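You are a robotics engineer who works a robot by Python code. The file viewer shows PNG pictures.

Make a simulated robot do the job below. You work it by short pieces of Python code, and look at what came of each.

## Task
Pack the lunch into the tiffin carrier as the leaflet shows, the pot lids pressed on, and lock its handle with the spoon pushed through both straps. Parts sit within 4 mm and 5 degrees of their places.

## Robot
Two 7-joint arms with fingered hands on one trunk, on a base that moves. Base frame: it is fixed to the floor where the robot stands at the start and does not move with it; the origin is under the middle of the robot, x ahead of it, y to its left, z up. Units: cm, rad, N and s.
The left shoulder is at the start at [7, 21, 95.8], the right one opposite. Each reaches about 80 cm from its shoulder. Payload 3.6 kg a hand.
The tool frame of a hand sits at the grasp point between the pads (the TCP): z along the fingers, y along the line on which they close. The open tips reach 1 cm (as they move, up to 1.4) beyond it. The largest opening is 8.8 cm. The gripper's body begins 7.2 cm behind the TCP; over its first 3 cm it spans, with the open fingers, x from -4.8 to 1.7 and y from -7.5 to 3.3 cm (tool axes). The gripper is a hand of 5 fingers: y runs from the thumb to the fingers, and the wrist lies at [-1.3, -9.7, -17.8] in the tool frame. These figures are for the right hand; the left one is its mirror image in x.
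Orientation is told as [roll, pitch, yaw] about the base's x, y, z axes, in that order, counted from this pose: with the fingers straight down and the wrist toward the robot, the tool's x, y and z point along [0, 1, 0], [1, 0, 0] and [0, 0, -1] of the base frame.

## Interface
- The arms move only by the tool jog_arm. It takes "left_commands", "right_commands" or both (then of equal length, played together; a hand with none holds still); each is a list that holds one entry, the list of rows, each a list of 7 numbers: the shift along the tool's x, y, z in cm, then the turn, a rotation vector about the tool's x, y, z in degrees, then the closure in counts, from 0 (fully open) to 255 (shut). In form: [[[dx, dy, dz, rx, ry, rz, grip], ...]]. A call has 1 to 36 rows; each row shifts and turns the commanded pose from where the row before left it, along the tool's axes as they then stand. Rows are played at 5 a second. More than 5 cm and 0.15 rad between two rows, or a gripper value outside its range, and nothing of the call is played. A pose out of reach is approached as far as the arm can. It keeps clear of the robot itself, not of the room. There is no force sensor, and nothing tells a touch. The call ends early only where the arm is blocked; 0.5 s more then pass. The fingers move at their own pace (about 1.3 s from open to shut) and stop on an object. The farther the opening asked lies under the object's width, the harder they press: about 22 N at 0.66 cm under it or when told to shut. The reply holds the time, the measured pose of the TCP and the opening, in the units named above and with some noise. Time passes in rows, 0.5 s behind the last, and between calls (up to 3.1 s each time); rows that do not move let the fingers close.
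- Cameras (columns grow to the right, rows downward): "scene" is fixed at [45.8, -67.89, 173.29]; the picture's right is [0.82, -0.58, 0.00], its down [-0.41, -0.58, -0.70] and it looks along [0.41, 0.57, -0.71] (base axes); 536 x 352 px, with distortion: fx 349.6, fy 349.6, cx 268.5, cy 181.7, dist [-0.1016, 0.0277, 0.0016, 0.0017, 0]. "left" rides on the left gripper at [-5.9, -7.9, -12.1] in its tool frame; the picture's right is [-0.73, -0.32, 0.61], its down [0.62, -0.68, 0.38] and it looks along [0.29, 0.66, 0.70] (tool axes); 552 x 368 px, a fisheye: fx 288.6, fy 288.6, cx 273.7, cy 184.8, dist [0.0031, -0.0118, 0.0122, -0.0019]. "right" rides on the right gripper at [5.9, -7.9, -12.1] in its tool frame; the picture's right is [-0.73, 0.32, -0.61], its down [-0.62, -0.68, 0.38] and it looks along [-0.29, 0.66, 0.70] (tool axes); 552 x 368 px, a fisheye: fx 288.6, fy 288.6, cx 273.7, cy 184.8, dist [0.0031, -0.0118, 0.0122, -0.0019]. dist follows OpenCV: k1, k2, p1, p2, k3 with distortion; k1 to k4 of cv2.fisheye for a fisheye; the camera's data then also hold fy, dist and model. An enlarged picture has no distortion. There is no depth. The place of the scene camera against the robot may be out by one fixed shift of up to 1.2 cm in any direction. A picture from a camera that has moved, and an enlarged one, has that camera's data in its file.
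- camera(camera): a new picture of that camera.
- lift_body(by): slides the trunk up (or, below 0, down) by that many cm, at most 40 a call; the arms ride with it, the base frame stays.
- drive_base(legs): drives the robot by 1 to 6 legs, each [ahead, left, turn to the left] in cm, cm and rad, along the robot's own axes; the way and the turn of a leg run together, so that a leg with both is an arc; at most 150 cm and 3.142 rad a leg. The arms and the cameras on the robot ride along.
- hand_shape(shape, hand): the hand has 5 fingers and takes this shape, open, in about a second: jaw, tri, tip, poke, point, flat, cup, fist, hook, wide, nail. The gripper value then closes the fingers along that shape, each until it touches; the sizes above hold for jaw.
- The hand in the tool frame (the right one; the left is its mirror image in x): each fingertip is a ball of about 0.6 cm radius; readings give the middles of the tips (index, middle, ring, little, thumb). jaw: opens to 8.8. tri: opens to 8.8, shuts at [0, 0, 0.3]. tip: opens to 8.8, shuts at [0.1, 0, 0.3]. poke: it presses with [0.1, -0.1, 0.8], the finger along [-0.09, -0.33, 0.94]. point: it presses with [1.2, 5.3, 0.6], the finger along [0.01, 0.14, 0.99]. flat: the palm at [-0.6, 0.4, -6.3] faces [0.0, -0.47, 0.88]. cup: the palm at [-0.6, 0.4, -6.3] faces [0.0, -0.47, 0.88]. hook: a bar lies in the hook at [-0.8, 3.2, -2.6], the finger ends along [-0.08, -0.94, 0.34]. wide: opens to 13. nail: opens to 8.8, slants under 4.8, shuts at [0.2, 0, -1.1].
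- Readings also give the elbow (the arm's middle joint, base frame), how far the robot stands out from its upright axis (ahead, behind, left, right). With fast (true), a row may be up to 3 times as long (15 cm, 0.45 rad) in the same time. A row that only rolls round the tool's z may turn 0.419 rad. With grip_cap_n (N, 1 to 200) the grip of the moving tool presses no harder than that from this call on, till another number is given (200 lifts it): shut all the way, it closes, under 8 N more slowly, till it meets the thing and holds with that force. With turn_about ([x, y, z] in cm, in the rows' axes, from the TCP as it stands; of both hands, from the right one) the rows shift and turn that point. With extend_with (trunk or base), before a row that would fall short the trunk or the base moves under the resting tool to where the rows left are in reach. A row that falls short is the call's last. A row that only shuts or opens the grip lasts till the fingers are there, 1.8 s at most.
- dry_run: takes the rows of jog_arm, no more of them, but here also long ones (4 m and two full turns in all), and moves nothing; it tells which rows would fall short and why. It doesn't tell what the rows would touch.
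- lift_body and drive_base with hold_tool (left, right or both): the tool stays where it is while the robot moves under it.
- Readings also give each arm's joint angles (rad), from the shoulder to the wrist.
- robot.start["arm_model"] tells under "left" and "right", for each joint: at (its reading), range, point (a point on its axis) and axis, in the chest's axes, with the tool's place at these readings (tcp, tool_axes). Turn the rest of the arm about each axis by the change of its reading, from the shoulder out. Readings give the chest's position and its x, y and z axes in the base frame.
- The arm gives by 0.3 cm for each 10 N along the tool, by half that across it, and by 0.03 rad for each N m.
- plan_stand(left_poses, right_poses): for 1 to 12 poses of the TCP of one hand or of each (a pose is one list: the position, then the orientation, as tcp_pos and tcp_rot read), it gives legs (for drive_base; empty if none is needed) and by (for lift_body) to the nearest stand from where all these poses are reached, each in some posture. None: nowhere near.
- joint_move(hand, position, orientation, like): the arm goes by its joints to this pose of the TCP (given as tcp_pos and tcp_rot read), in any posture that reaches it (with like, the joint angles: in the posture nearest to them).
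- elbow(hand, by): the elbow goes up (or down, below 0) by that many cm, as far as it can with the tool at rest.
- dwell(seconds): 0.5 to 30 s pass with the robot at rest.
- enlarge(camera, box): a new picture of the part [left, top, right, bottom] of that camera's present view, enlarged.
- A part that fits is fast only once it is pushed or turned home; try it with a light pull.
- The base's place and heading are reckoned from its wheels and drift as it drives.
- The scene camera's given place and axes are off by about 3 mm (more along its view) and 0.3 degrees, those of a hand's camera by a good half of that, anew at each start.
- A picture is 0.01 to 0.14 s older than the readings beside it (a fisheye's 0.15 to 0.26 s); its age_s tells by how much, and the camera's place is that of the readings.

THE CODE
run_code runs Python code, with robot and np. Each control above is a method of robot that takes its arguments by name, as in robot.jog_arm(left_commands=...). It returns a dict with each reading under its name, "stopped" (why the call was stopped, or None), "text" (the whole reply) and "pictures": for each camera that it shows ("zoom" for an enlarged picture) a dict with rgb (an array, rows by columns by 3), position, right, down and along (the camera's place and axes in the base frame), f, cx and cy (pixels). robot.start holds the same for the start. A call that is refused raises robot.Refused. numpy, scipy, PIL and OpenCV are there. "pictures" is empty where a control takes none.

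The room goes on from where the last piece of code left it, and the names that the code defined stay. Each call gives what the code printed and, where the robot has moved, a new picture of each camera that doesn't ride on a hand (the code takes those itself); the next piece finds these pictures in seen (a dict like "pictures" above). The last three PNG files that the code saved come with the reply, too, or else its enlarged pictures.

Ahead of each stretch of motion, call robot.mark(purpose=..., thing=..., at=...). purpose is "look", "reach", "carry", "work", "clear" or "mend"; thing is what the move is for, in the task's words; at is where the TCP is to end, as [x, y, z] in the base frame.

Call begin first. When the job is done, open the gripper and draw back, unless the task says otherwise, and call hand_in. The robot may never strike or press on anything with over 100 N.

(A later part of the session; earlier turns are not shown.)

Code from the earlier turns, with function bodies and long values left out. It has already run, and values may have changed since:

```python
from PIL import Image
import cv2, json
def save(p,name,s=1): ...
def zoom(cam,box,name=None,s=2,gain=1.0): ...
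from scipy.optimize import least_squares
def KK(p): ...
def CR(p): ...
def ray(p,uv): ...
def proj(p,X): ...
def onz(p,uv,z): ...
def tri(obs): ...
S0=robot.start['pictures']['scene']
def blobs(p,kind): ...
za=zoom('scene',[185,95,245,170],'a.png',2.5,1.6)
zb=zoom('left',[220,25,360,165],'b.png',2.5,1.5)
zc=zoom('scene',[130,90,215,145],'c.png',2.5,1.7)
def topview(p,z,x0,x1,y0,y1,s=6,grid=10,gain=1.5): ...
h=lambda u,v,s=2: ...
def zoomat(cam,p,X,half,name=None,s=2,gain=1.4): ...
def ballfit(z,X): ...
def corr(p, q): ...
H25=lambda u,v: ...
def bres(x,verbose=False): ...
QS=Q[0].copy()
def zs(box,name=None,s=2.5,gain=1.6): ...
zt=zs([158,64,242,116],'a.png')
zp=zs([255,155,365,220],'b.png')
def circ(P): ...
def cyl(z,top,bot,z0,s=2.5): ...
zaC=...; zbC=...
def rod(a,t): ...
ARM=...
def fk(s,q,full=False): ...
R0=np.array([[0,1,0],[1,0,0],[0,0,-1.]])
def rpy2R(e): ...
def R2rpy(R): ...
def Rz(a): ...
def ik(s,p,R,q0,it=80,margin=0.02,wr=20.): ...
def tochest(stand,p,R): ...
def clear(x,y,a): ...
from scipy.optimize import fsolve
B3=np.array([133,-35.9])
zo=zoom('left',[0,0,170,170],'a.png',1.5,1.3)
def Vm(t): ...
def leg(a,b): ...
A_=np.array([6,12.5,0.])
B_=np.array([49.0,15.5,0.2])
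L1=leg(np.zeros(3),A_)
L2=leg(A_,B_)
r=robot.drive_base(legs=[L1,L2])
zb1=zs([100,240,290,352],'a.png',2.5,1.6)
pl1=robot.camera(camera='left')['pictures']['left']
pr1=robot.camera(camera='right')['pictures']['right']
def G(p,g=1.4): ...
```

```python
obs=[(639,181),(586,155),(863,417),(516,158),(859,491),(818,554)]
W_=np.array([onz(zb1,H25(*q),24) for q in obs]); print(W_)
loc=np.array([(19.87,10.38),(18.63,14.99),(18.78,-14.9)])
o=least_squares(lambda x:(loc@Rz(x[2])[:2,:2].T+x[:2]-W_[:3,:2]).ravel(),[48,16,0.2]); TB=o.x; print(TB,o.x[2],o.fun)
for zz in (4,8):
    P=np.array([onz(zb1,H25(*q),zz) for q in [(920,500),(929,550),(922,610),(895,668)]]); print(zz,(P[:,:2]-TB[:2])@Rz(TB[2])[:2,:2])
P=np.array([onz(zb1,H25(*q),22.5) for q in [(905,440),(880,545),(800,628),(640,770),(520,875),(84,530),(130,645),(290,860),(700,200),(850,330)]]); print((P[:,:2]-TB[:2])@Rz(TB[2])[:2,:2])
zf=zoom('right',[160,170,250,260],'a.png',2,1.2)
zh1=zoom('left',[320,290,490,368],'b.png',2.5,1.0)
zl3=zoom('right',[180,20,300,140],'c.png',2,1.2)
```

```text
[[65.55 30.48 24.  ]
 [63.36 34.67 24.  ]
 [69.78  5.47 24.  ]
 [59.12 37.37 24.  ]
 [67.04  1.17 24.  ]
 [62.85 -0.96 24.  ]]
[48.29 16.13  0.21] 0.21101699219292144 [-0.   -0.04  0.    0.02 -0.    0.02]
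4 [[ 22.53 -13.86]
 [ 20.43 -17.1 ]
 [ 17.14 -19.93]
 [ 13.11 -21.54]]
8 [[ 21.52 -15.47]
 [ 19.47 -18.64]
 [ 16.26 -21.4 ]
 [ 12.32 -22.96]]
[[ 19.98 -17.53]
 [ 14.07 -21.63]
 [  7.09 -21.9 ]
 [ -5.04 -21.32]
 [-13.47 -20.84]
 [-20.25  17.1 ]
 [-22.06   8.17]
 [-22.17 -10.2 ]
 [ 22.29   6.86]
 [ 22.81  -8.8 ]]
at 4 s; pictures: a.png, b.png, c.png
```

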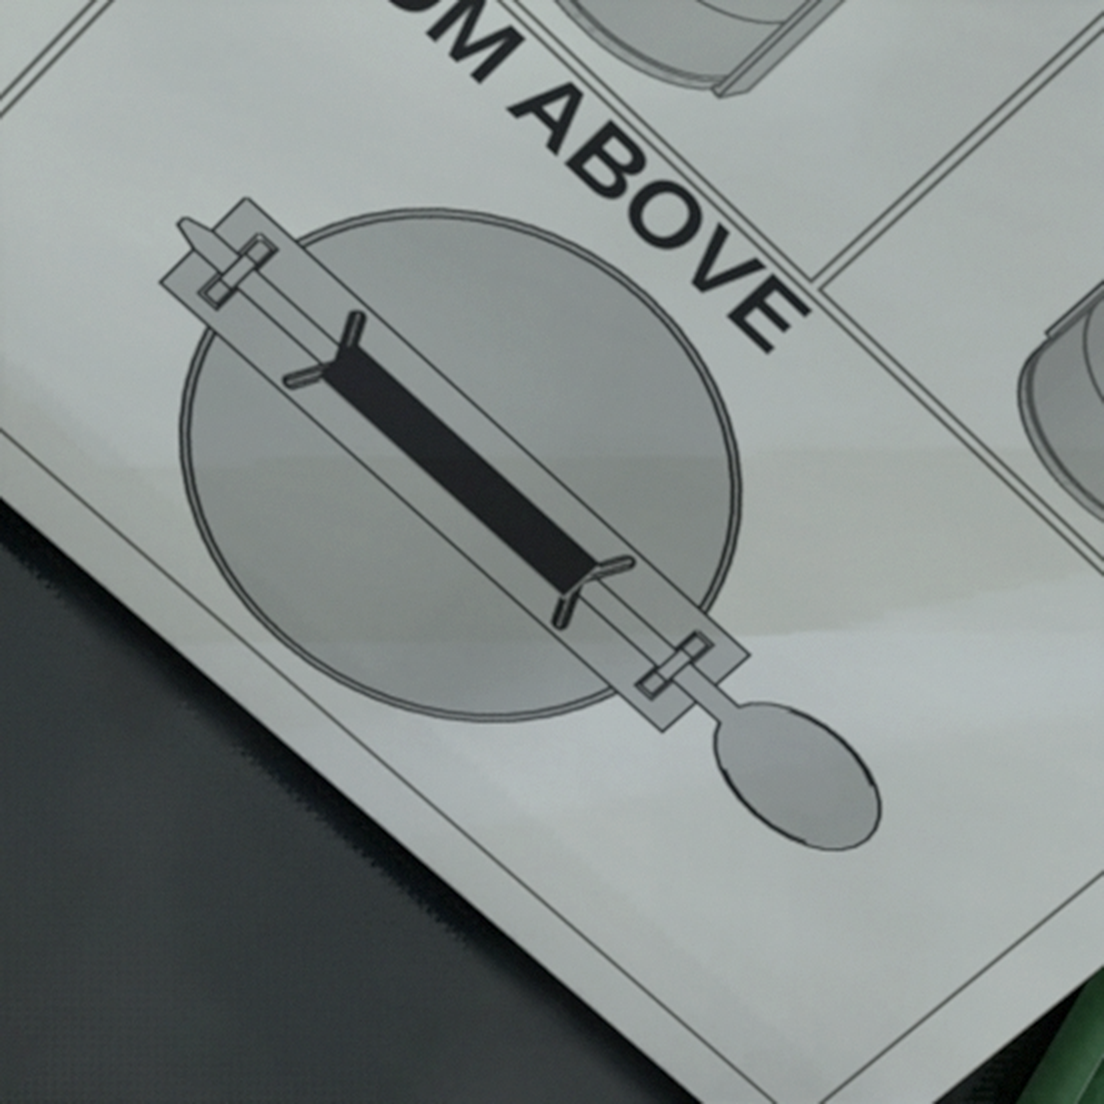

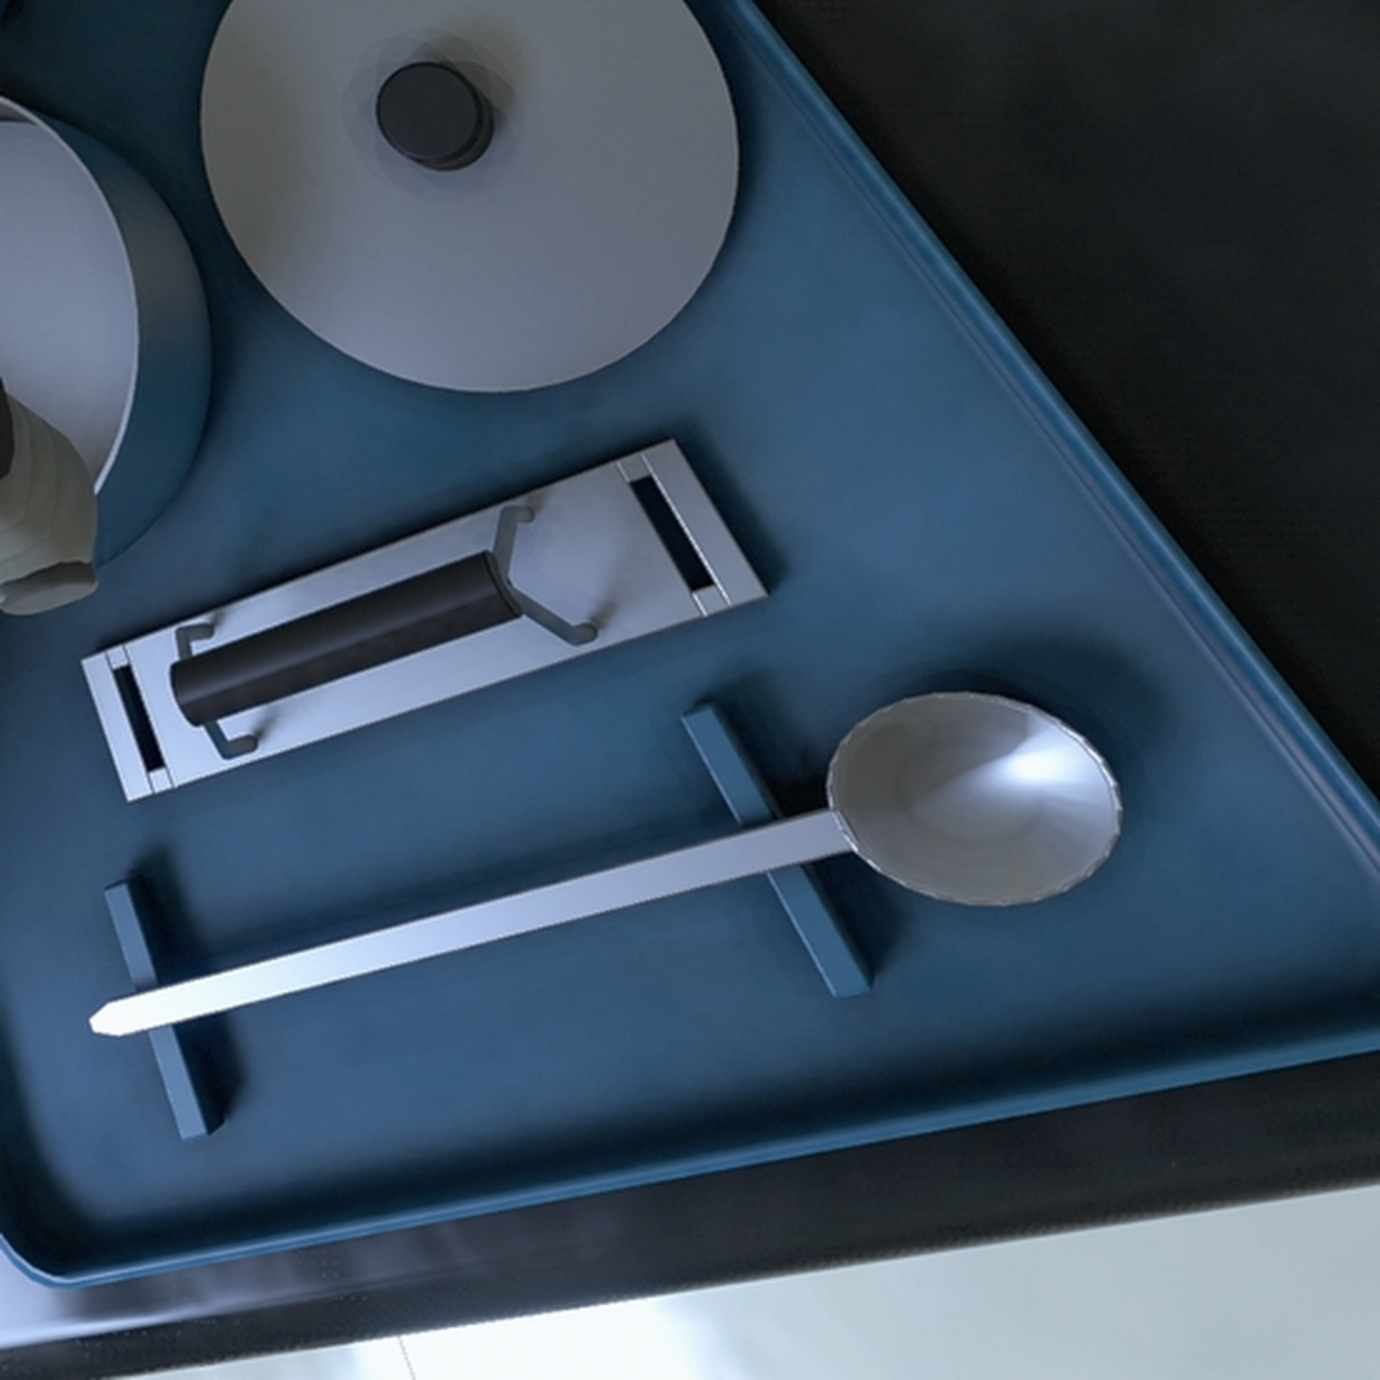

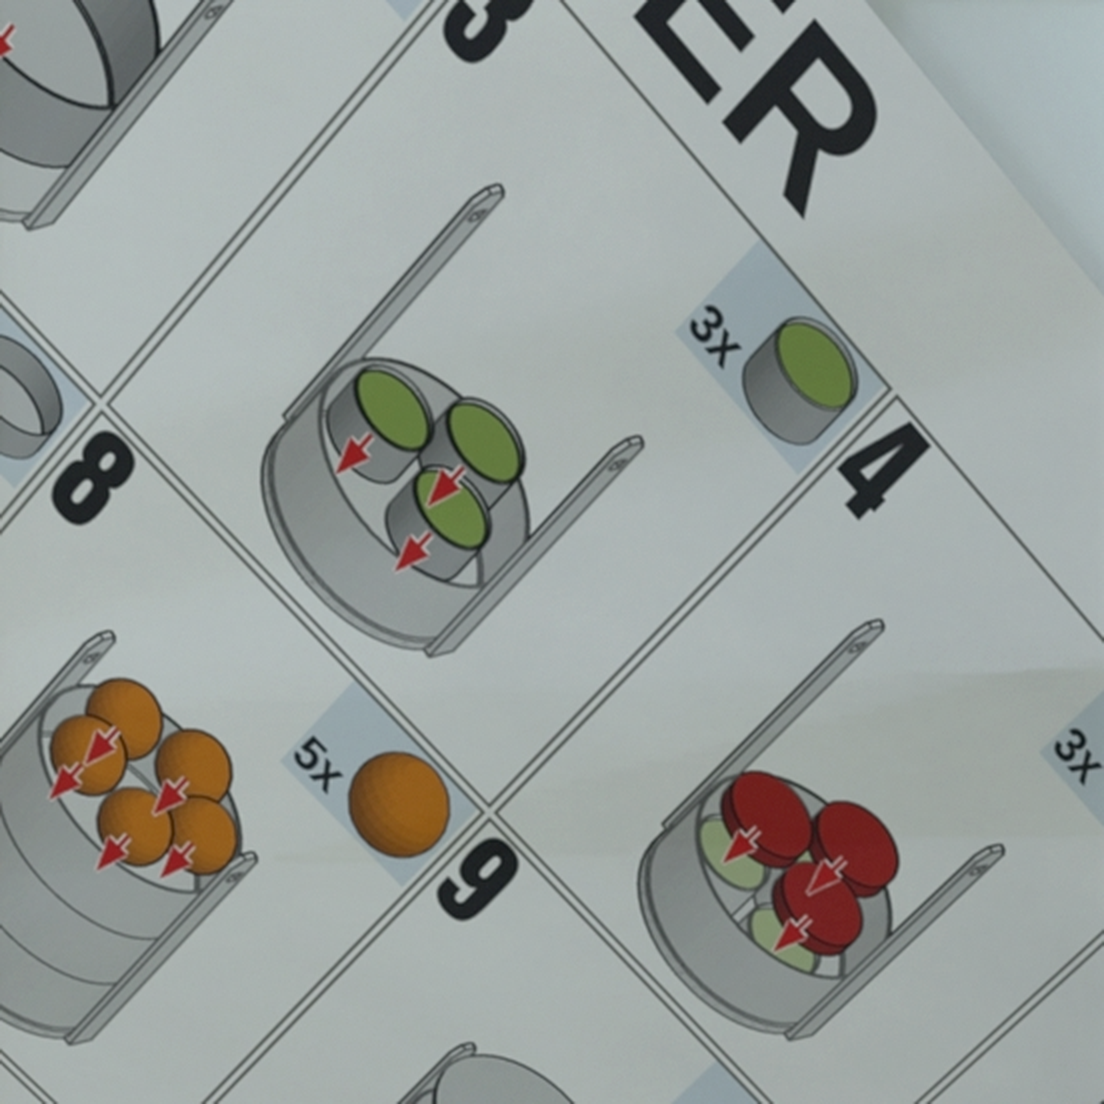

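```python
half=[(22.8,0),(22.8,11),(22.3,14.3),(20.2,17.8),(16.8,20.7),(12.8,22.4),(5,22.8),(-5,22.6),(-13,22),(-17,20.5),(-20.5,17.3),(-22.6,11),(-22.8,0)]
BP=np.array(half+[(x,-y) for x,y in half]+[(23,17),(22,19.5),(19,21.3)])
print('now',clear(*TB))
for a in [0.11,0.15,0.21,0.26,0.3,0.35,0.4]:
    xy=fsolve(lambda v:np.array(clear(v[0],v[1],a))-[1.5,1.2],[50,15])
    sh=xy+Rz(a)[:2,:2]@[6.79,-21.06]
    print(a,xy,sh,np.linalg.norm(sh-B3).round(1))
CY=0.449; CC=np.array([87.65,26.88,0])
def cw(X,Y,Z): return CC+Rz(CY)@np.array([Y,-X,Z])
def HR(yaw,pitch=0,roll=0):
    # degrees; pitch>0: fingers point forward (wrist lowers); roll about tool y, >0: wrist leans to tool +x
    return Rz(np.radians(yaw))@R0@rod([1,0,0],-np.radians(pitch))@rod([0,1,0],-np.radians(roll))
print(HR(0,20,0)[:,2],HR(0,0,20)@[0,0,-1])
rng=np.random.default_rng(0)
def sols(s,stand,p,R,n=12):
    pc,Rc=tochest(stand,p,R); out=[]
    for i in range(n):
        A=ARM[s]; q0=A['at'] if i==0 else rng.uniform(A['rng'][:,0],A['rng'][:,1])
        q,e,er=ik(s,pc,Rc,q0)
        if e<0.1 and er<0.01: out.append(q)
    return out
ST=[52.2,13.2,0.21,110]
cy=np.degrees(CY)
for n,s,p,R in [('tinA','left',[86,68.5,88],HR(cy,10)),('tinB','left',[101,70,88],HR(cy,10)),('tinplace','left',cw(0,-7,89),HR(cy,10)),('tinplace3','left',cw(0,-7,100),HR(cy,10)),('handle','left',cw(0,0,111),HR(cy)),('spoon','left',cw(27,0,104),HR(cy)),('spoonpick','left',[77,55,86],HR(8)),
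   ('potB','right',cw(0,3.7,88),HR(cy+85,0,40)),('potA','right',cw(-3.2,-1.85,88),HR(cy+30,0,-10)),('potC','right',cw(3.2,-1.85,88),HR(cy-30,0,10)),('pot3','right',[90.6,-45,87],HR(-30)),('pot1r','right',[97.4,4.6,87],HR(60,0,40)),('lid3r','right',[109,-20,86],HR(40,0,40)),('idli3','right',[128.3,-5,86],HR(0)),('spoonR','right',[77,55,86],HR(8)),('spoonR2','right',cw(27,0,104),HR(cy)),('spoonR3','right',cw(11,0,104),HR(cy))]:
    o=sols(s,ST,p,R); print(n,len(o)); 
    for q in o[:3]: print('    ',q,'elbow',fk(s,q,True)[2][3])
```

```text
now (np.float64(5.022676397998954), np.float64(4.933834318130347))
0.11 [53.01 13.17] [62.07 -7.01] 76.6
0.15 [52.75 12.95] [62.61 -6.86] 76.1
0.21 [52.19 12.94] [63.22 -6.25] 75.8
0.26 [51.74 13.32] [63.71 -5.29] 75.7
0.3 [51.29 13.65] [64.   -4.46] 75.8
0.35 [50.79 14.03] [64.39 -3.42] 75.9
0.4 [50.35 14.36] [64.81 -2.4 ] 76.0
[ 0.34  0.   -0.94] [0.   0.34 0.94]
tinA 8
     [ 0.49  1.82 -0.87  2.07  0.78 -0.58  1.15] elbow [ 5.93 51.29  5.64]
     [ 2.37  0.28  2.42  2.07 -0.86 -0.76 -2.52] elbow [28.46 31.36 19.33]
     [-0.36  1.03  0.53  2.07 -2.32  1.15 -2.69] elbow [  4.08  48.06 -14.45]
tinB 6
     [-0.88  2.17  0.3   1.56  0.99 -0.37  1.32] elbow [22.35 45.88  9.44]
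     [2.12 0.14 2.55 1.56 2.12 0.52 1.15] elbow [33.65 26.99 13.88]
     [ 1.04 -0.16  1.08  1.56  2.78  1.39  2.26] elbow [ 33.94  18.73 -14.37]
tinplace 0
tinplace3 0
handle 5
     [ 2.73  0.45 -2.    2.2   1.87 -1.31  1.77] elbow [19.4  32.03 25.89]
     [ 2.95  0.33 -2.22  2.2   2.02 -1.08  1.67] elbow [14.24 28.79 28.9 ]
     [ 2.94  0.34 -2.21  2.2  -1.12  1.09 -1.46] elbow [14.4  28.92 28.82]
spoon 0
spoonpick 0
potB 5
     [ 1.91  0.32 -2.18  2.24  0.32 -0.65  0.75] elbow [ 35.46 -28.57   8.48]
     [ 1.79  0.39 -2.06  2.24 -2.72  0.7  -2.59] elbow [ 35.7  -30.42   5.16]
     [ 0.62  0.3  -0.94  2.24 -2.57  1.34  2.5 ] elbow [ 25.57 -27.97 -23.43]
potA 6
     [ 2.02  0.2  -2.13  2.23  0.83 -0.67  1.77] elbow [ 34.93 -24.86  12.  ]
     [ 2.54 -0.3  -2.52  2.23 -0.24 -0.38 -2.97] elbow [ 25.11 -10.46  22.42]
     [ 2.46 -0.21 -2.47  2.23  0.02 -0.36  2.98] elbow [ 27.12 -13.05  21.76]
potC 4
     [ 2.32 -0.25 -2.2   2.08  1.59 -1.15  2.37] elbow [ 29.21 -11.13  18.7 ]
     [ 2.13 -0.13 -2.09  2.08 -1.67  1.39 -0.78] elbow [ 33.07 -14.61  14.78]
     [ 2.15 -0.14 -2.1   2.08  1.48 -1.36  2.36] elbow [ 32.65 -14.22  15.33]
pot3 9
     [ 2.03  2.27 -1.87  1.88  1.07 -1.11  0.41] elbow [ -8.61 -46.34  -8.56]
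     [ 0.23  2.26 -1.28  1.88  0.55 -0.06  1.83] elbow [  3.52 -46.49  17.11]
     [ 0.45  2.22 -1.34  1.88 -1.92  0.19 -2.09] elbow [  0.17 -47.14  15.05]
pot1r 0
lid3r 11
     [ 2.21  1.55 -2.55  2.08  0.49 -0.76  0.35] elbow [ 10.08 -51.7   -0.56]
     [-0.2   1.38 -0.    2.08  0.55 -0.87  0.09] elbow [  8.47 -51.17  -6.33]
     [ 0.11  1.54 -0.42  2.08 -2.64  0.79 -2.85] elbow [  9.66 -51.69  -1.79]
idli3 5
     [ 1.76  0.59 -2.29  0.96  1.65 -0.63  0.7 ] elbow [ 33.42 -36.23   3.32]
     [ 1.12 -0.11  0.77  0.96 -0.54 -1.22 -0.35] elbow [ 35.33 -19.65 -11.55]
     [ 1.    0.4  -0.33  0.96 -2.77  1.26 -2.91] elbow [ 32.44 -32.09 -13.03]
spoonR 0
spoonR2 5
     [ 2.57  1.08 -2.26  2.27  1.53 -1.06  0.93] elbow [ 17.18 -47.11  12.8 ]
     [-0.69  2.02  1.01  2.27 -1.63  1.12 -2.22] elbow [ 17.84 -47.6   11.13]
     [ 2.3   1.15 -1.95  2.27  1.48 -1.2   0.92] elbow [ 18.61 -48.     9.2 ]
spoonR3 6
     [ 2.57  0.52 -2.13  2.3   1.56 -0.95  1.5 ] elbow [ 23.08 -34.21  22.64]
     [-0.74  2.55  1.19  2.3   1.5  -1.12  1.49] elbow [ 25.73 -36.05  19.15]
     [ 2.12  0.65 -1.67  2.3  -1.73  1.36 -1.68] elbow [ 29.22 -37.37  13.47]
at 4 s; pictures: none, as the robot has not moved
```

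```python
def wristp(s,p,R): return np.array(p)+R@np.array([1.26 if s=='left' else -1.26,-9.69,-17.78])
def best(s,stand,p,R,n=8):
    o=sols(s,stand,p,R,n)
    if not o: return -1,None
    A=ARM[s]; m=[min((q-A['rng'][:,0])[[0,1,2,4,5,6]].min(),(A['rng'][:,1]-q).min()) for q in o]
    i=int(np.argmax(m)); return m[i],o[i]
KP=[('tinA','left',[86,68.5,88],HR(cy,10)),('tinB','left',[101,70,88],HR(cy,10)),('tinpre1','left',cw(0,-14,90),HR(cy,10)),('tinplace','left',cw(0,-7,89),HR(cy,10)),('tinpre3','left',cw(0,-14,101),HR(cy,10)),('tinplace3','left',cw(0,-7,100),HR(cy,10)),('tinhigh','left',cw(0,-7,111),HR(cy,10)),('handle','left',cw(0,0,111),HR(cy)),('spoon','left',cw(27,0,104),HR(cy)),('spoonpick','left',[77,55,86],HR(8)),
   ('potB','right',cw(0,3.7,88),HR(cy+85,0,40)),('potA','right',cw(-3.2,-1.85,88),HR(cy+30,0,-10)),('potC','right',cw(3.2,-1.85,88),HR(cy-30,0,10)),('pot3','right',[90.6,-45,87],HR(-30)),('b0','right',[78,8.2,87],HR(10)),('idli3','right',[128.3,-5,86],HR(0)),('spoonR','right',[77,55,86],HR(8)),('spoonR2','right',cw(27,0,104),HR(cy))]
STS=[[48.3,16.1,0.21,110],[48.3,16.1,0.21,120],[48.3,16.1,0.21,128],[40,20,0.21,115],[42,28,0.1,115]]
for n,s,p,R in KP:
    row=[]
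    for st in STS:
        m,q=best(s,st,p,R); w=tochest(st,wristp(s,p,R),R)[0]; d=np.linalg.norm(w-[6.79,21 if s=='left' else -21,0])
        row.append('%5.2f d%4.1f x%4.1f'%(m,d,w[0]))
    print('%-10s'%n,' | '.join(row))
```

```text
tinA        0.45 d35.7 x35.2 |  0.58 d38.7 x35.2 |  0.74 d42.6 x35.2 |  0.44 d40.4 x42.5 |  0.30 d33.0 x35.5
tinB        0.33 d47.8 x50.2 |  0.62 d50.1 x50.2 |  0.85 d53.2 x50.2 |  0.72 d53.6 x57.5 |  0.51 d46.7 x50.6
tinpre1    -1.00 d25.3 x14.6 |  0.09 d28.7 x14.6 |  0.04 d33.4 x14.6 |  0.03 d34.2 x21.9 | -1.00 d38.1 x19.9
tinplace    0.06 d27.0 x21.4 |  0.04 d30.5 x21.4 |  0.03 d35.2 x21.4 |  0.02 d36.7 x28.7 | -1.00 d39.1 x26.4
tinpre3     0.03 d25.9 x14.6 |  0.02 d25.2 x14.6 | -1.00 d27.4 x14.6 | -1.00 d33.0 x21.9 | -1.00 d37.0 x19.9
tinplace3   0.07 d27.1 x21.4 |  0.10 d26.8 x21.4 |  0.02 d29.1 x21.4 |  0.07 d35.2 x28.7 |  0.09 d37.7 x26.4
tinhigh     0.08 d31.4 x21.4 | -1.00 d27.3 x21.4 |  0.02 d26.5 x21.4 |  0.03 d37.2 x28.7 |  0.04 d39.5 x26.4
handle      0.19 d36.5 x31.0 |  0.02 d32.5 x31.0 |  0.07 d31.3 x31.0 |  0.02 d42.7 x38.3 |  0.28 d43.1 x35.8
spoon      -1.00 d56.5 x37.4 | -1.00 d55.3 x37.4 | -1.00 d55.6 x37.4 | -1.00 d64.3 x44.7 | -1.00 d66.6 x45.0
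spoonpick   0.02 d24.5 x26.6 |  0.17 d28.7 x26.6 |  0.38 d33.9 x26.6 |  0.23 d30.3 x33.9 | -1.00 d24.0 x27.8
potB        0.32 d32.4 x35.4 |  0.47 d36.1 x35.4 |  0.66 d40.6 x35.4 |  0.49 d38.8 x42.8 |  0.42 d36.9 x41.2
potA        0.31 d32.1 x34.2 |  0.35 d35.0 x34.2 |  0.49 d39.1 x34.2 |  0.53 d37.5 x41.5 |  0.42 d35.0 x39.6
potC        0.26 d34.5 x30.9 |  0.16 d37.1 x30.9 |  0.09 d40.8 x30.9 |  0.13 d37.7 x38.2 |  0.12 d33.7 x35.4
pot3        0.57 d44.5 x20.6 |  0.69 d46.8 x20.6 |  0.30 d50.0 x20.6 |  0.28 d53.0 x27.9 |  0.34 d58.8 x32.5
b0         -1.00 d13.6 x17.7 | -1.00 d19.7 x17.7 |  0.09 d26.4 x17.7 | -1.00 d20.9 x25.0 | -1.00 d20.7 x24.3
idli3       0.52 d59.7 x64.1 | -1.00 d61.6 x64.1 | -1.00 d64.1 x64.1 | -1.00 d68.9 x71.4 | -1.00 d70.1 x72.8
spoonR     -1.00 d56.4 x26.4 | -1.00 d58.3 x26.4 | -1.00 d61.0 x26.4 | -1.00 d55.3 x33.7 | -1.00 d49.0 x27.9
spoonR2     0.38 d34.0 x38.0 |  0.14 d31.9 x38.0 |  0.20 d32.5 x38.0 |  0.35 d40.9 x45.3 |  0.45 d42.2 x45.9
at 4 s; pictures: none, as the robot has not moved
```

```python
def dav(R,a1,a2,a3):
    # R = rot(a1,t1) rot(a2,t2) rot(a3,t3), a2 perpendicular to a1, a3
    c=a1@R@a3; A=a1@a3; B=a1@np.cross(a2,a3); n=np.hypot(A,B); ph=np.arctan2(B,A); out=[]
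    for sg in (1,-1):
        t2=ph+sg*np.arccos(np.clip(c/n,-1,1)); u=rod(a2,t2)@a3; v=R@a3
        up=u-a1*(a1@u); vp=v-a1*(a1@v); t1=np.arctan2(a1@np.cross(up,vp),up@vp)
        R3=(rod(a1,t1)@rod(a2,t2)).T@R; t3=np.arctan2(a3@np.cross(a2,R3@a2),a2@R3@a2); out.append(np.array([t1,t2,t3]))
    return out
def wrapq(q,rg): mid=rg.mean(1); return (q-mid+np.pi)%(2*np.pi)-np.pi+mid
for s in ARM:
    A=ARM[s]; es=np.linspace(0.19,2.6,200); A['es']=es
    A['ds']=np.array([np.linalg.norm(rod(A['ax'][3],e-A['at'][3])@(A['pt'][5]-A['pt'][3])+A['pt'][3]-A['pt'][1]) for e in es])
def sweep(s,stand,p,R,phis=np.radians(np.arange(-90,181,5))):
    A=ARM[s]; pc,Rc=tochest(stand,p,R); w=pc+Rc@(A['R'].T@(A['pt'][5]-A['tcp'])); S=A['pt'][1]; d=np.linalg.norm(w-S)
    if d>A['ds'].max() or d<A['ds'].min(): return []
    e=np.interp(-d,-A['ds'],A['es']); R4=rod(A['ax'][3],e-A['at'][3]); w0=R4@(A['pt'][5]-A['pt'][3])+A['pt'][3]-S; u0=w0/np.linalg.norm(w0)
    e0=A['pt'][3]-S; v0=e0-u0*(u0@e0); v0/=np.linalg.norm(v0); F0=np.c_[u0,v0,np.cross(u0,v0)]
    u=(w-S)/d; dn=np.array([0,0,-1.])+u*u[2]; dn/=np.linalg.norm(dn); ou=np.cross(u,dn)*(1 if s=='left' else -1); out=[]
    for ph in phis:
        v=dn*np.cos(ph)+ou*np.sin(ph); Rs=np.c_[u,v,np.cross(u,v)]@F0.T; Rw=(Rs@R4).T@Rc@A['R'].T
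        for a in dav(Rs,*A['ax'][:3]):
            for b in dav(Rw,*A['ax'][4:]):
                q=wrapq(np.r_[a+A['at'][:3],e,b+A['at'][4:]],A['rng'])
                m=min((q-A['rng'][:,0])[[0,1,2,4,5,6]].min(),(A['rng'][:,1]-q).min())
                if m>0: out.append((np.degrees(ph),('A' if q[1]>np.pi/2 else 'B')+('-' if q[5]<0 else '+'),m,q))
    return out
def summ(o,only=('A-','B-')):
    t=[]
    for b in only:
        x=[a for a in o if a[1]==b]
        if x: bb=max(x,key=lambda a:a[2]); t.append('%s %d..%d best %d m%.2f'%(b,min(a[0] for a in x),max(a[0] for a in x),bb[0],bb[2]))
    return ' ; '.join(t) or 'none'
o=sweep('left',STS[1],[86,68.5,88],HR(cy,10)); q=o[0][3]; print(fk('left',q)[0],tochest(STS[1],[86,68.5,88],HR(cy,10))[0])
for st in ([48.3,16.1,0.21,112],[48.3,16.1,0.21,124]):
  print(st)
  for yaw in (cy,10,0,-10):
    for Z in (89,100):
      for pit in (0,10):
        p=CC+np.array([-7*np.cos(np.radians(yaw)),-7*np.sin(np.radians(yaw)),Z]); print(' yaw',round(yaw),'Z',Z,'pitch',pit,summ(sweep('left',st,p,HR(yaw,pit))))
  for n,s,p,R in KP: print('  %-10s'%n,summ(sweep(s,st,p,R)))
```

```text
[ 47.79  43.39 -32.  ] [ 47.8   43.39 -32.  ]
[48.3, 16.1, 0.21, 112]
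 yaw 26 Z 89 pitch 0 B- 130..170 best 140 m0.15
 yaw 26 Z 89 pitch 10 B- 145..160 best 150 m0.12
 yaw 26 Z 100 pitch 0 B- 135..175 best 145 m0.15
 yaw 26 Z 100 pitch 10 B- 145..175 best 150 m0.10
 yaw 10 Z 89 pitch 0 B- 125..175 best 125 m0.02
 yaw 10 Z 89 pitch 10 none
 yaw 10 Z 100 pitch 0 B- 125..170 best 125 m0.03
 yaw 10 Z 100 pitch 10 none
 yaw 0 Z 89 pitch 0 none
 yaw 0 Z 89 pitch 10 none
 yaw 0 Z 100 pitch 0 none
 yaw 0 Z 100 pitch 10 none
 yaw -10 Z 89 pitch 0 none
 yaw -10 Z 89 pitch 10 none
 yaw -10 Z 100 pitch 0 none
 yaw -10 Z 100 pitch 10 none
  tinA       A- 100..165 best 100 m0.46 ; B- 35..95 best 85 m0.46
  tinB       A- 125..160 best 145 m0.16 ; B- -90..125 best 100 m0.69
  tinpre1    none
  tinplace   B- 145..160 best 150 m0.12
  tinpre3    B- 150..170 best 155 m0.05
  tinplace3  B- 145..175 best 150 m0.10
  tinhigh    B- 150..165 best 155 m0.13
  handle     B- 135..165 best 150 m0.22
  spoon      none
  spoonpick  A- 85..165 best 90 m0.04 ; B- 59..90 best 59 m0.04
  potB       B- 25..145 best 59 m0.34
  potA       B- 59..155 best 85 m0.32
  potC       B- 130..170 best 150 m0.23
  pot3       A- 40..180 best 115 m0.55 ; B- -90..180 best 65 m0.26
  b0         none
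  idli3      B- -90..145 best 105 m0.66
  spoonR     none
  spoonR2    A- 90..140 best 100 m0.35 ; B- 80..110 best 100 m0.35
[48.3, 16.1, 0.21, 124]
 yaw 26 Z 89 pitch 0 B- 130..150 best 140 m0.11
 yaw 26 Z 89 pitch 10 B- -45..-25 best -35 m0.14
 yaw 26 Z 100 pitch 0 B- 130..170 best 140 m0.16
 yaw 26 Z 100 pitch 10 B- 145..160 best 150 m0.09
 yaw 10 Z 89 pitch 0 B- -40..145 best 130 m0.09
 yaw 10 Z 89 pitch 10 B- -45..-5 best -29 m0.19
 yaw 10 Z 100 pitch 0 B- 125..170 best 125 m0.03
 yaw 10 Z 100 pitch 10 none
 yaw 0 Z 89 pitch 0 B- -35..135 best 125 m0.12
 yaw 0 Z 89 pitch 10 B- -45..14 best -35 m0.14
 yaw 0 Z 100 pitch 0 none
 yaw 0 Z 100 pitch 10 none
 yaw -10 Z 89 pitch 0 B- -35..130 best 105 m0.14
 yaw -10 Z 89 pitch 10 B- -40..125 best -29 m0.11
 yaw -10 Z 100 pitch 0 none
 yaw -10 Z 100 pitch 10 none
  tinA       A- 135..170 best 150 m0.10 ; B- -90..119 best 85 m0.66
  tinB       B- -90..135 best 100 m0.86
  tinpre1    B- -59..-35 best -45 m0.16
  tinplace   B- -45..-25 best -35 m0.14
  tinpre3    none
  tinplace3  B- 145..160 best 150 m0.09
  tinhigh    B- 145..180 best 150 m0.09
  handle     B- 125..180 best 145 m0.28
  spoon      none
  spoonpick  A- 130..175 best 145 m0.10 ; B- 14..115 best 50 m0.27
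  potB       B- -25..135 best 45 m0.55
  potA       B- 14..140 best 80 m0.50
  potC       B- 125..150 best 135 m0.14
  pot3       A- 35..180 best 140 m0.79 ; B- -90..180 best 65 m0.50
  b0         none
  idli3      none
  spoonR     none
  spoonR2    A- 105..145 best 115 m0.30 ; B- 65..110 best 90 m0.30
at 4 s; pictures: none, as the robot has not moved
```

```python
def W2O(X,tb,ob):
    X=np.array(X,float); return (Rz(ob[2]-tb[2])@(X-np.r_[tb[:2],0]).T).T+np.r_[ob[:2],0]
OBp=np.array([48.22,15.85,0.200])
def scam(z,tb=None,ob=None):
    o=corr(z,QS) if 'cal' not in z else dict(z)
    tb=TB if tb is None else tb; ob=OBp if ob is None else ob
    R=Rz(ob[2]-tb[2]); o['position']=W2O(o['position'],tb,ob)
    for k in ('right','down','along'): o[k]=R@o[k]
    return o
def ring(c,r,n=90):
    a=np.linspace(0,2*np.pi,n,endpoint=False); return np.array(c)+r*np.c_[np.cos(a),np.sin(a),0*a]
def show(z,name,curves=(),pts=(),s=2,gain=1.2,col=(255,0,0)):
    im=np.clip((z['rgb']/255.)**0.8*gain*255,0,255).astype(np.uint8)
    im=cv2.resize(im,None,fx=s,fy=s,interpolation=cv2.INTER_CUBIC)
    for c in curves:
        for u in (proj(z,c).reshape(-1,2)+0.5)*s-0.5:
            if np.all(np.abs(u)<5000): cv2.circle(im,(int(u[0]*16),int(u[1]*16)),18,col,-1,cv2.LINE_AA,4)
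    for X in pts:
        u=(proj(z,X)+0.5)*s-0.5
        if np.all(np.abs(u)<5000): cv2.drawMarker(im,(int(round(u[0])),int(round(u[1]))),(0,255,255),cv2.MARKER_CROSS,14,1)
    Image.fromarray(im).save(name)
zA=zoom('left',[245,125,455,335]); zB=zoom('right',[0,200,210,368])
tinsW=[(92.18,71.58),(107.52,73.23),(109.17,57.73)]
show(zA,'a.png',[ring(W2O([*t,90.25],TB,OBp),7.14) for t in tinsW]+[ring(W2O([93.71,55.65,85.6],TB,OBp),7.14)],[W2O([107.69,46.53,85.5],TB,OBp)],s=2.4)
show(zB,'b.png',[ring(W2O([87.6,26.9,85.5],TB,OBp),7.3),ring(W2O([97.36,4.6,87.7],TB,OBp),2.67)],[W2O([90.95,20.04,105.95],TB,OBp),W2O([84.43,33.57,105.95],TB,OBp)],s=2.4)
zC=zoom('right',[330,275,430,368]); 
show(zC,'c.png',[],[W2O(b,TB,OBp) for b in ([129.22,-24.84,86.88],[132.98,-35.87,86.88],[123.43,-39.01,86.88])])
```

```text
at 4 s; pictures: a.png, b.png, c.png
```

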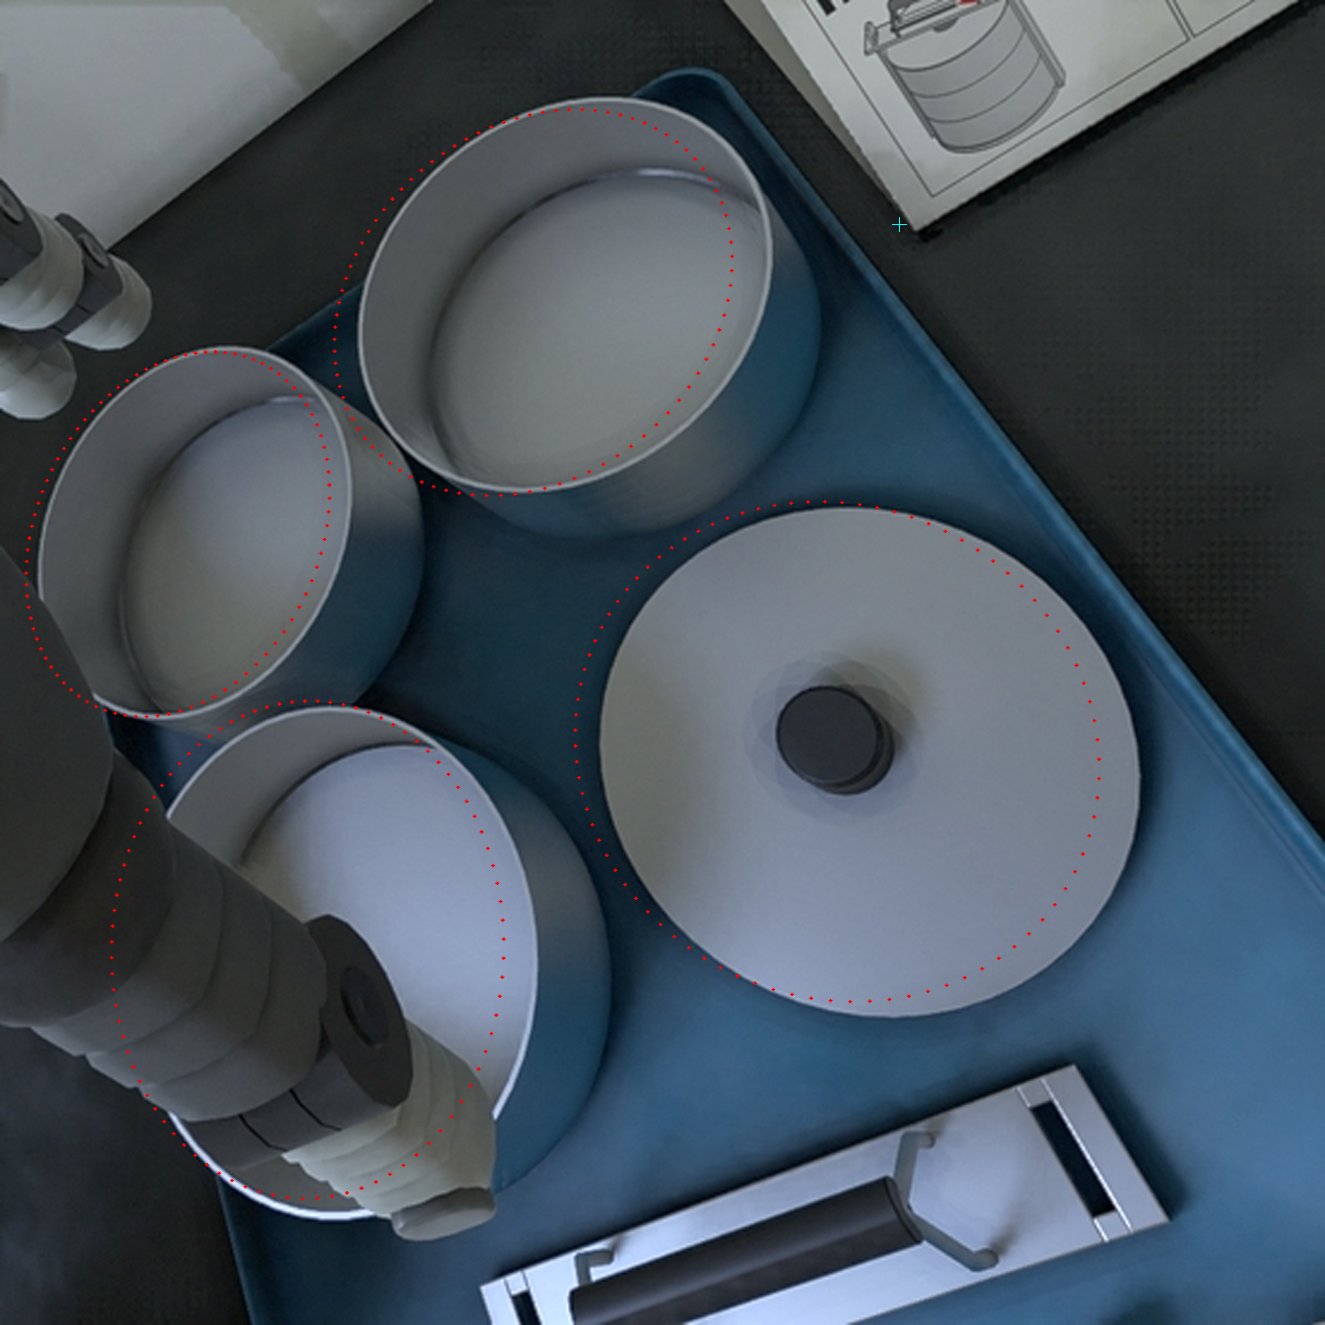

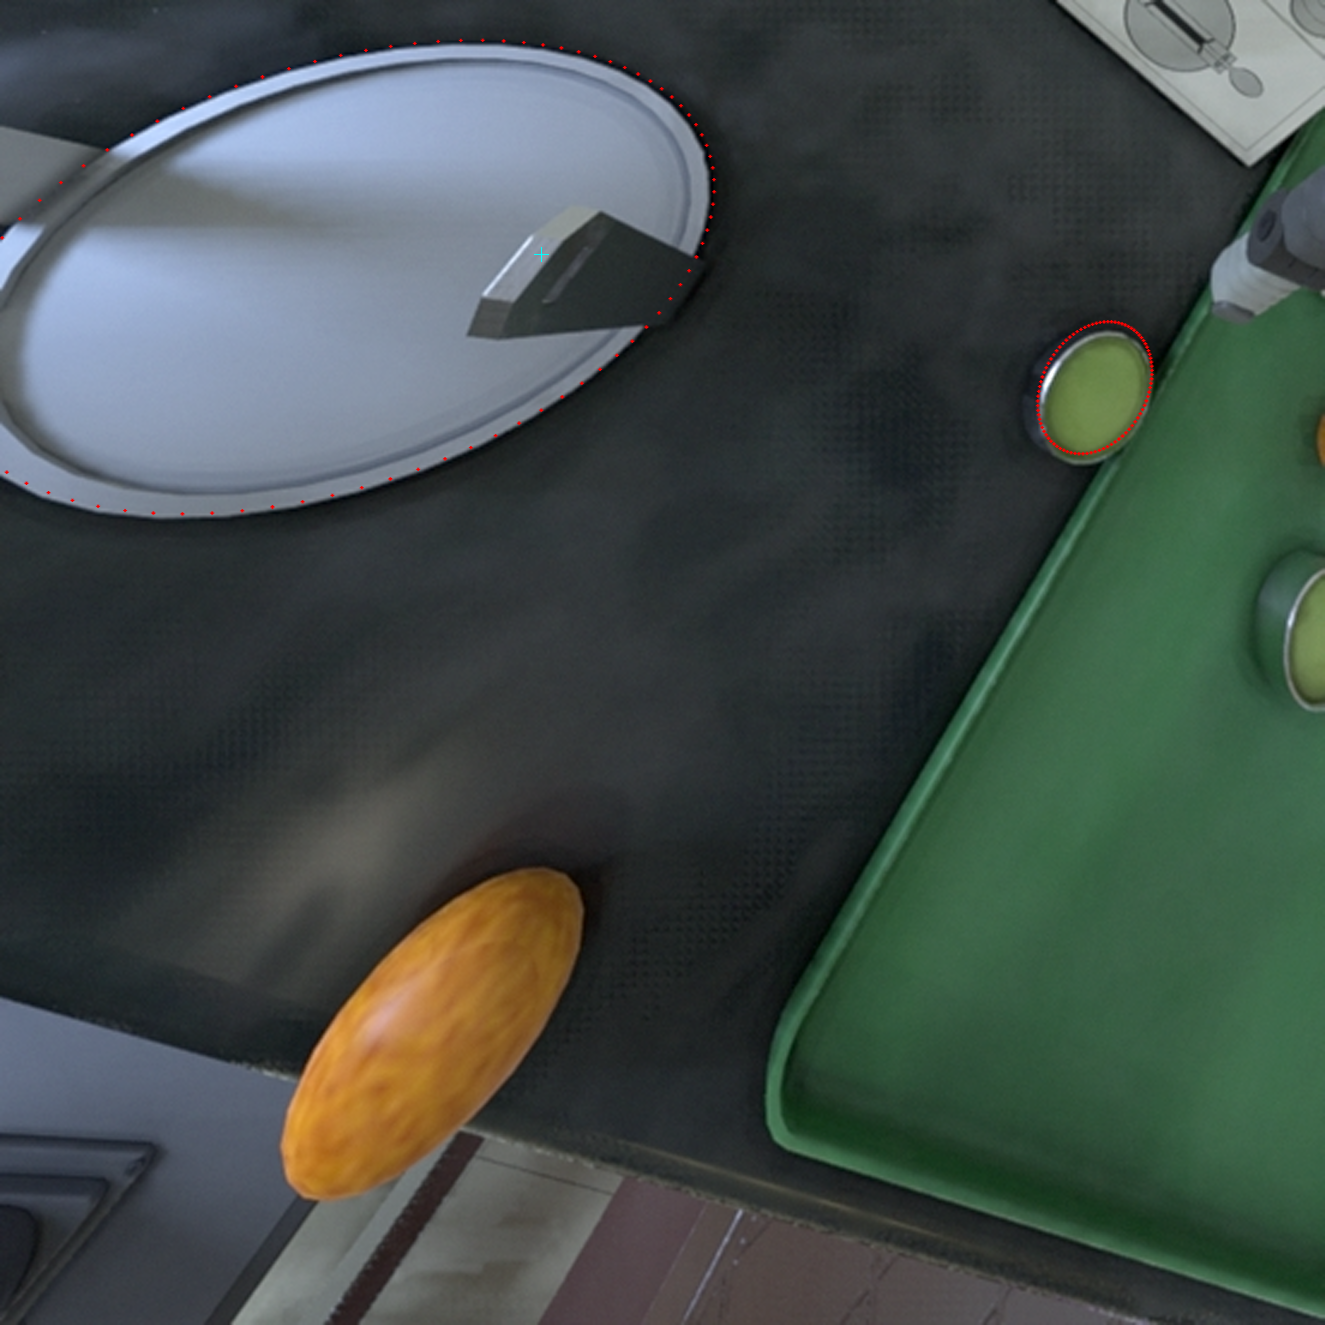

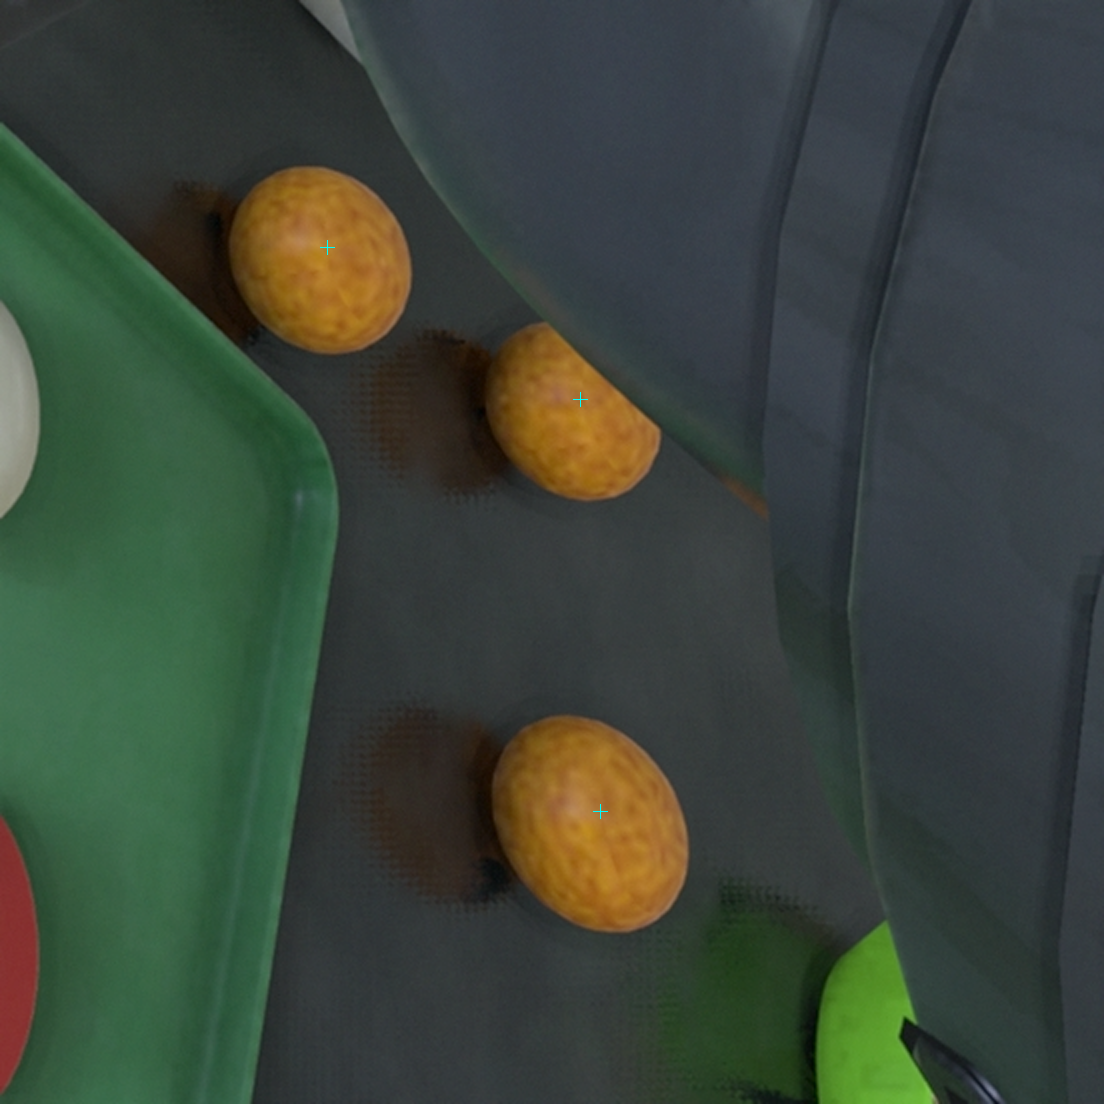

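```python
from scipy.ndimage import map_coordinates, gaussian_filter1d, gaussian_filter
def ringn(c,r,nrm=(0,0,1),n=120,a=None):
    nrm=np.array(nrm,float); nrm/=np.linalg.norm(nrm); e1=np.array([1.,0,0])-nrm*nrm[0]; e1/=np.linalg.norm(e1); e2=np.cross(nrm,e1)
    a=np.linspace(0,2*np.pi,n,endpoint=False) if a is None else a
    return np.array(c)+r*(np.cos(a)[:,None]*e1+np.sin(a)[:,None]*e2)
def edges(z,uv,w=6,mode='out-',chan=None,thr=2.0,sig=0.8):
    # uv: closed curve (n,2). mode: 'out-' darker outside, 'out+' brighter outside, 'abs', 'ridge'
    im=z['rgb'].astype(float); g=im.mean(2) if chan is None else im@np.array(chan,float)
    t=np.roll(uv,-1,0)-np.roll(uv,1,0); nr=np.c_[t[:,1],-t[:,0]]; nr/=np.linalg.norm(nr,axis=1)[:,None]
    if np.mean(((uv-uv.mean(0))*nr).sum(1))<0: nr=-nr
    tt=np.c_[-nr[:,1],nr[:,0]]; ds=np.arange(-w-3,w+3.01,0.25); out=[]
    for p,n_,t_ in zip(uv,nr,tt):
        if not(3<p[0]<g.shape[1]-4 and 3<p[1]<g.shape[0]-4): continue
        pr_=np.mean([map_coordinates(g,[(p[1]+k*t_[1]+ds*n_[1]),(p[0]+k*t_[0]+ds*n_[0])],order=1,mode='nearest') for k in (-1.5,0,1.5)],0)
        if mode=='ridge': sc=-gaussian_filter1d(pr_,4*max(sig,1.0),order=2)*16
        else:
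            d=gaussian_filter1d(pr_,4*sig,order=1)*4; sc={'out-':-d,'out+':d,'abs':np.abs(d)}[mode]
        sc=sc[12:-12]; i=int(np.argmax(sc))
        if sc[i]<thr or i in (0,len(sc)-1): continue
        dd=0.5*(sc[i-1]-sc[i+1])/(sc[i-1]-2*sc[i]+sc[i+1]-1e-12)
        out.append(p+n_*(ds[12+i]+0.25*dd))
    return np.array(out)
def cres(z,uv,c,r,nrm=(0,0,1)):
    nrm=np.array(nrm,float); nrm/=np.linalg.norm(nrm); d=ray(z,uv).reshape(-1,3); o=np.array(z['position']); P=o+d*(((np.array(c)-o)@nrm)/(d@nrm))[:,None]
    u=P-c; u/=np.linalg.norm(u,axis=1)[:,None]; Pc=c+r*u; n_=np.cross(np.cross(nrm,u),d); n_/=np.linalg.norm(n_,axis=1)[:,None]; v=Pc-o
    return (n_*v).sum(1)/np.linalg.norm(v,axis=1)*z['f']
def cfit(z,c,r,mode='out-',ws=(10,4,2),free='xyr',chan=None,nrm=(0,0,1),thr=2.0,a=None,sig=0.8):
    c=np.array(c,float); nrm=np.array(nrm,float)
    for w in ws:
        uv=edges(z,proj(z,ringn(c,r,nrm)),w,mode,chan,thr,sig)
        if a is not None:
            d=ray(z,uv); o=np.array(z['position']); P=o+d*(((c-o)@nrm)/(d@nrm))[:,None]-c; an=(np.degrees(np.arctan2(P[:,1],P[:,0]))-a[0])%360; uv=uv[an<(a[1]-a[0])]
        idx=['xyzrab'.index(k) for k in free]; x0=np.r_[c,r,nrm[:2]/nrm[2]]
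        def f(v):
            x=x0.copy(); x[idx]=v; return cres(z,uv,x[:3],x[3],[x[4],x[5],1])
        o=least_squares(f,x0[idx],loss='cauchy',f_scale=max(0.4,w/6)); x0[idx]=o.x; c=x0[:3].copy(); r=x0[3]; nrm=np.array([x0[4],x0[5],1])
    ok=np.abs(o.fun)<0.9
    return dict(c=c,r=r,n=nrm/np.linalg.norm(nrm),uv=uv[ok],k=int(ok.sum()),e=float(np.std(o.fun[ok])))
def pf(n,f): print(n,'c',np.round(f['c'],3).tolist(),'r %.3f'%f['r'],'n',np.round(f['n'][:2],3).tolist(),f['k'],'%.2f'%f['e'])
def cpick(z,pts,zz,s):
    c,r,_=circ(onz(z,[h(*q,s) for q in pts],zz)); return np.r_[c,zz],r
CO=[]  # (name, cam, pose id, picture, uv)
def addc(name,cam,pid,zraw,zuse,c,r,**k):
    f=cfit(zuse,c,r,**k); pf(name+' '+cam,f); CO.append((name,cam,pid,zraw,f['uv'])); return f
zt_raw=corr(zt,np.zeros(6)); 
def uncorr(z):
    o=dict(z)
    for k in ('position','right','down','along'): o[k]=np.array(S0[k])
    return o
for n,t in zip('ABC',tinsW): addc('tin'+n,'scene',0,uncorr(zt),zt,[*t,90.25],7.1,mode='ridge',ws=(4,2),thr=1)
for n,pts in zip('ABC',[[(168,820),(330,706),(480,790),(538,960),(497,1110),(330,1218),(180,1130)],[(40,560),(110,400),(225,348),(350,490),(280,665),(160,716)],[(360,330),(450,155),(600,98),(770,240),(690,420),(520,490)]]):
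    addc('tin'+n,'left',1,zA,zA,*cpick(zA,pts,90.6,2.4),mode='ridge',ws=(4,2),thr=1)
addc('lid','left',1,zA,zA,*cpick(zA,[(600,740),(700,555),(850,507),(1140,770),(900,1017),(680,935)],86,2.4),ws=(4,2))
zcC=corr(zc,QS); addc('lid','scene',0,zc,zcC,[93.71,55.65,85.6],7.14,ws=(4,2))
addc('base','scene',0,za,zaC,[87.65,27.07,85.4],7.29,ws=(3,2)); addc('base','left',0,zb,zbC,[87.81,26.93,85.4],7.4,ws=(3,2))
zB2=zoom('right',[0,205,75,330]); addc('base','right',1,zB2,zB2,W2O([87.5,26.8,85.5],TB,OBp),7.3,ws=(5,2))
show(zB2,'a.png',[onz(zB2,CO[-1][4],85)])
zP=zoom('right',[140,320,210,368]); addc('pot1','right',1,zP,zP,*cpick(zB,[(1035,420),(1065,350),(1115,328),(1152,380),(1120,445),(1075,463)],87.7,2.4),ws=(10,4,2),mode='out-')
show(zP,'b.png',[onz(zP,CO[-1][4],85)])
addc('pot1','scene',0,uncorr(zp),zp,[97.36,4.6,87.75],2.67,ws=(3,2))
show(zp,'c.png',[onz(zp,CO[-1][4],85)])
```

```text
tinA scene c [92.171, 71.539, 90.25] r 7.000 n [0.0, 0.0] 120 0.10
tinB scene c [107.488, 73.228, 90.25] r 7.002 n [0.0, 0.0] 120 0.09
tinC scene c [109.119, 57.694, 90.25] r 7.005 n [0.0, 0.0] 120 0.08
tinA left c [92.037, 69.852, 90.6] r 7.080 n [0.0, 0.0] 84 0.14
tinB left c [107.551, 71.358, 90.6] r 7.095 n [0.0, 0.0] 107 0.11
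tinC left c [108.988, 55.646, 90.6] r 7.086 n [0.0, 0.0] 120 0.11
lid left c [93.404, 54.129, 86.0] r 7.080 n [0.0, 0.0] 120 0.08
lid scene c [93.634, 55.535, 85.6] r 7.063 n [0.0, 0.0] 110 0.14
base scene c [87.573, 26.975, 85.4] r 7.256 n [0.0, 0.0] 97 0.13
base left c [87.807, 26.912, 85.4] r 7.290 n [0.0, 0.0] 110 0.22
base right c [87.476, 26.131, 85.5] r 7.229 n [0.0, 0.0] 61 0.10
pot1 right c [96.87, 3.423, 87.7] r 2.621 n [0.0, 0.0] 118 0.15
pot1 scene c [97.366, 4.609, 87.75] r 2.645 n [0.0, 0.0] 120 0.11
at 4 s; pictures: a.png, b.png, c.png
```

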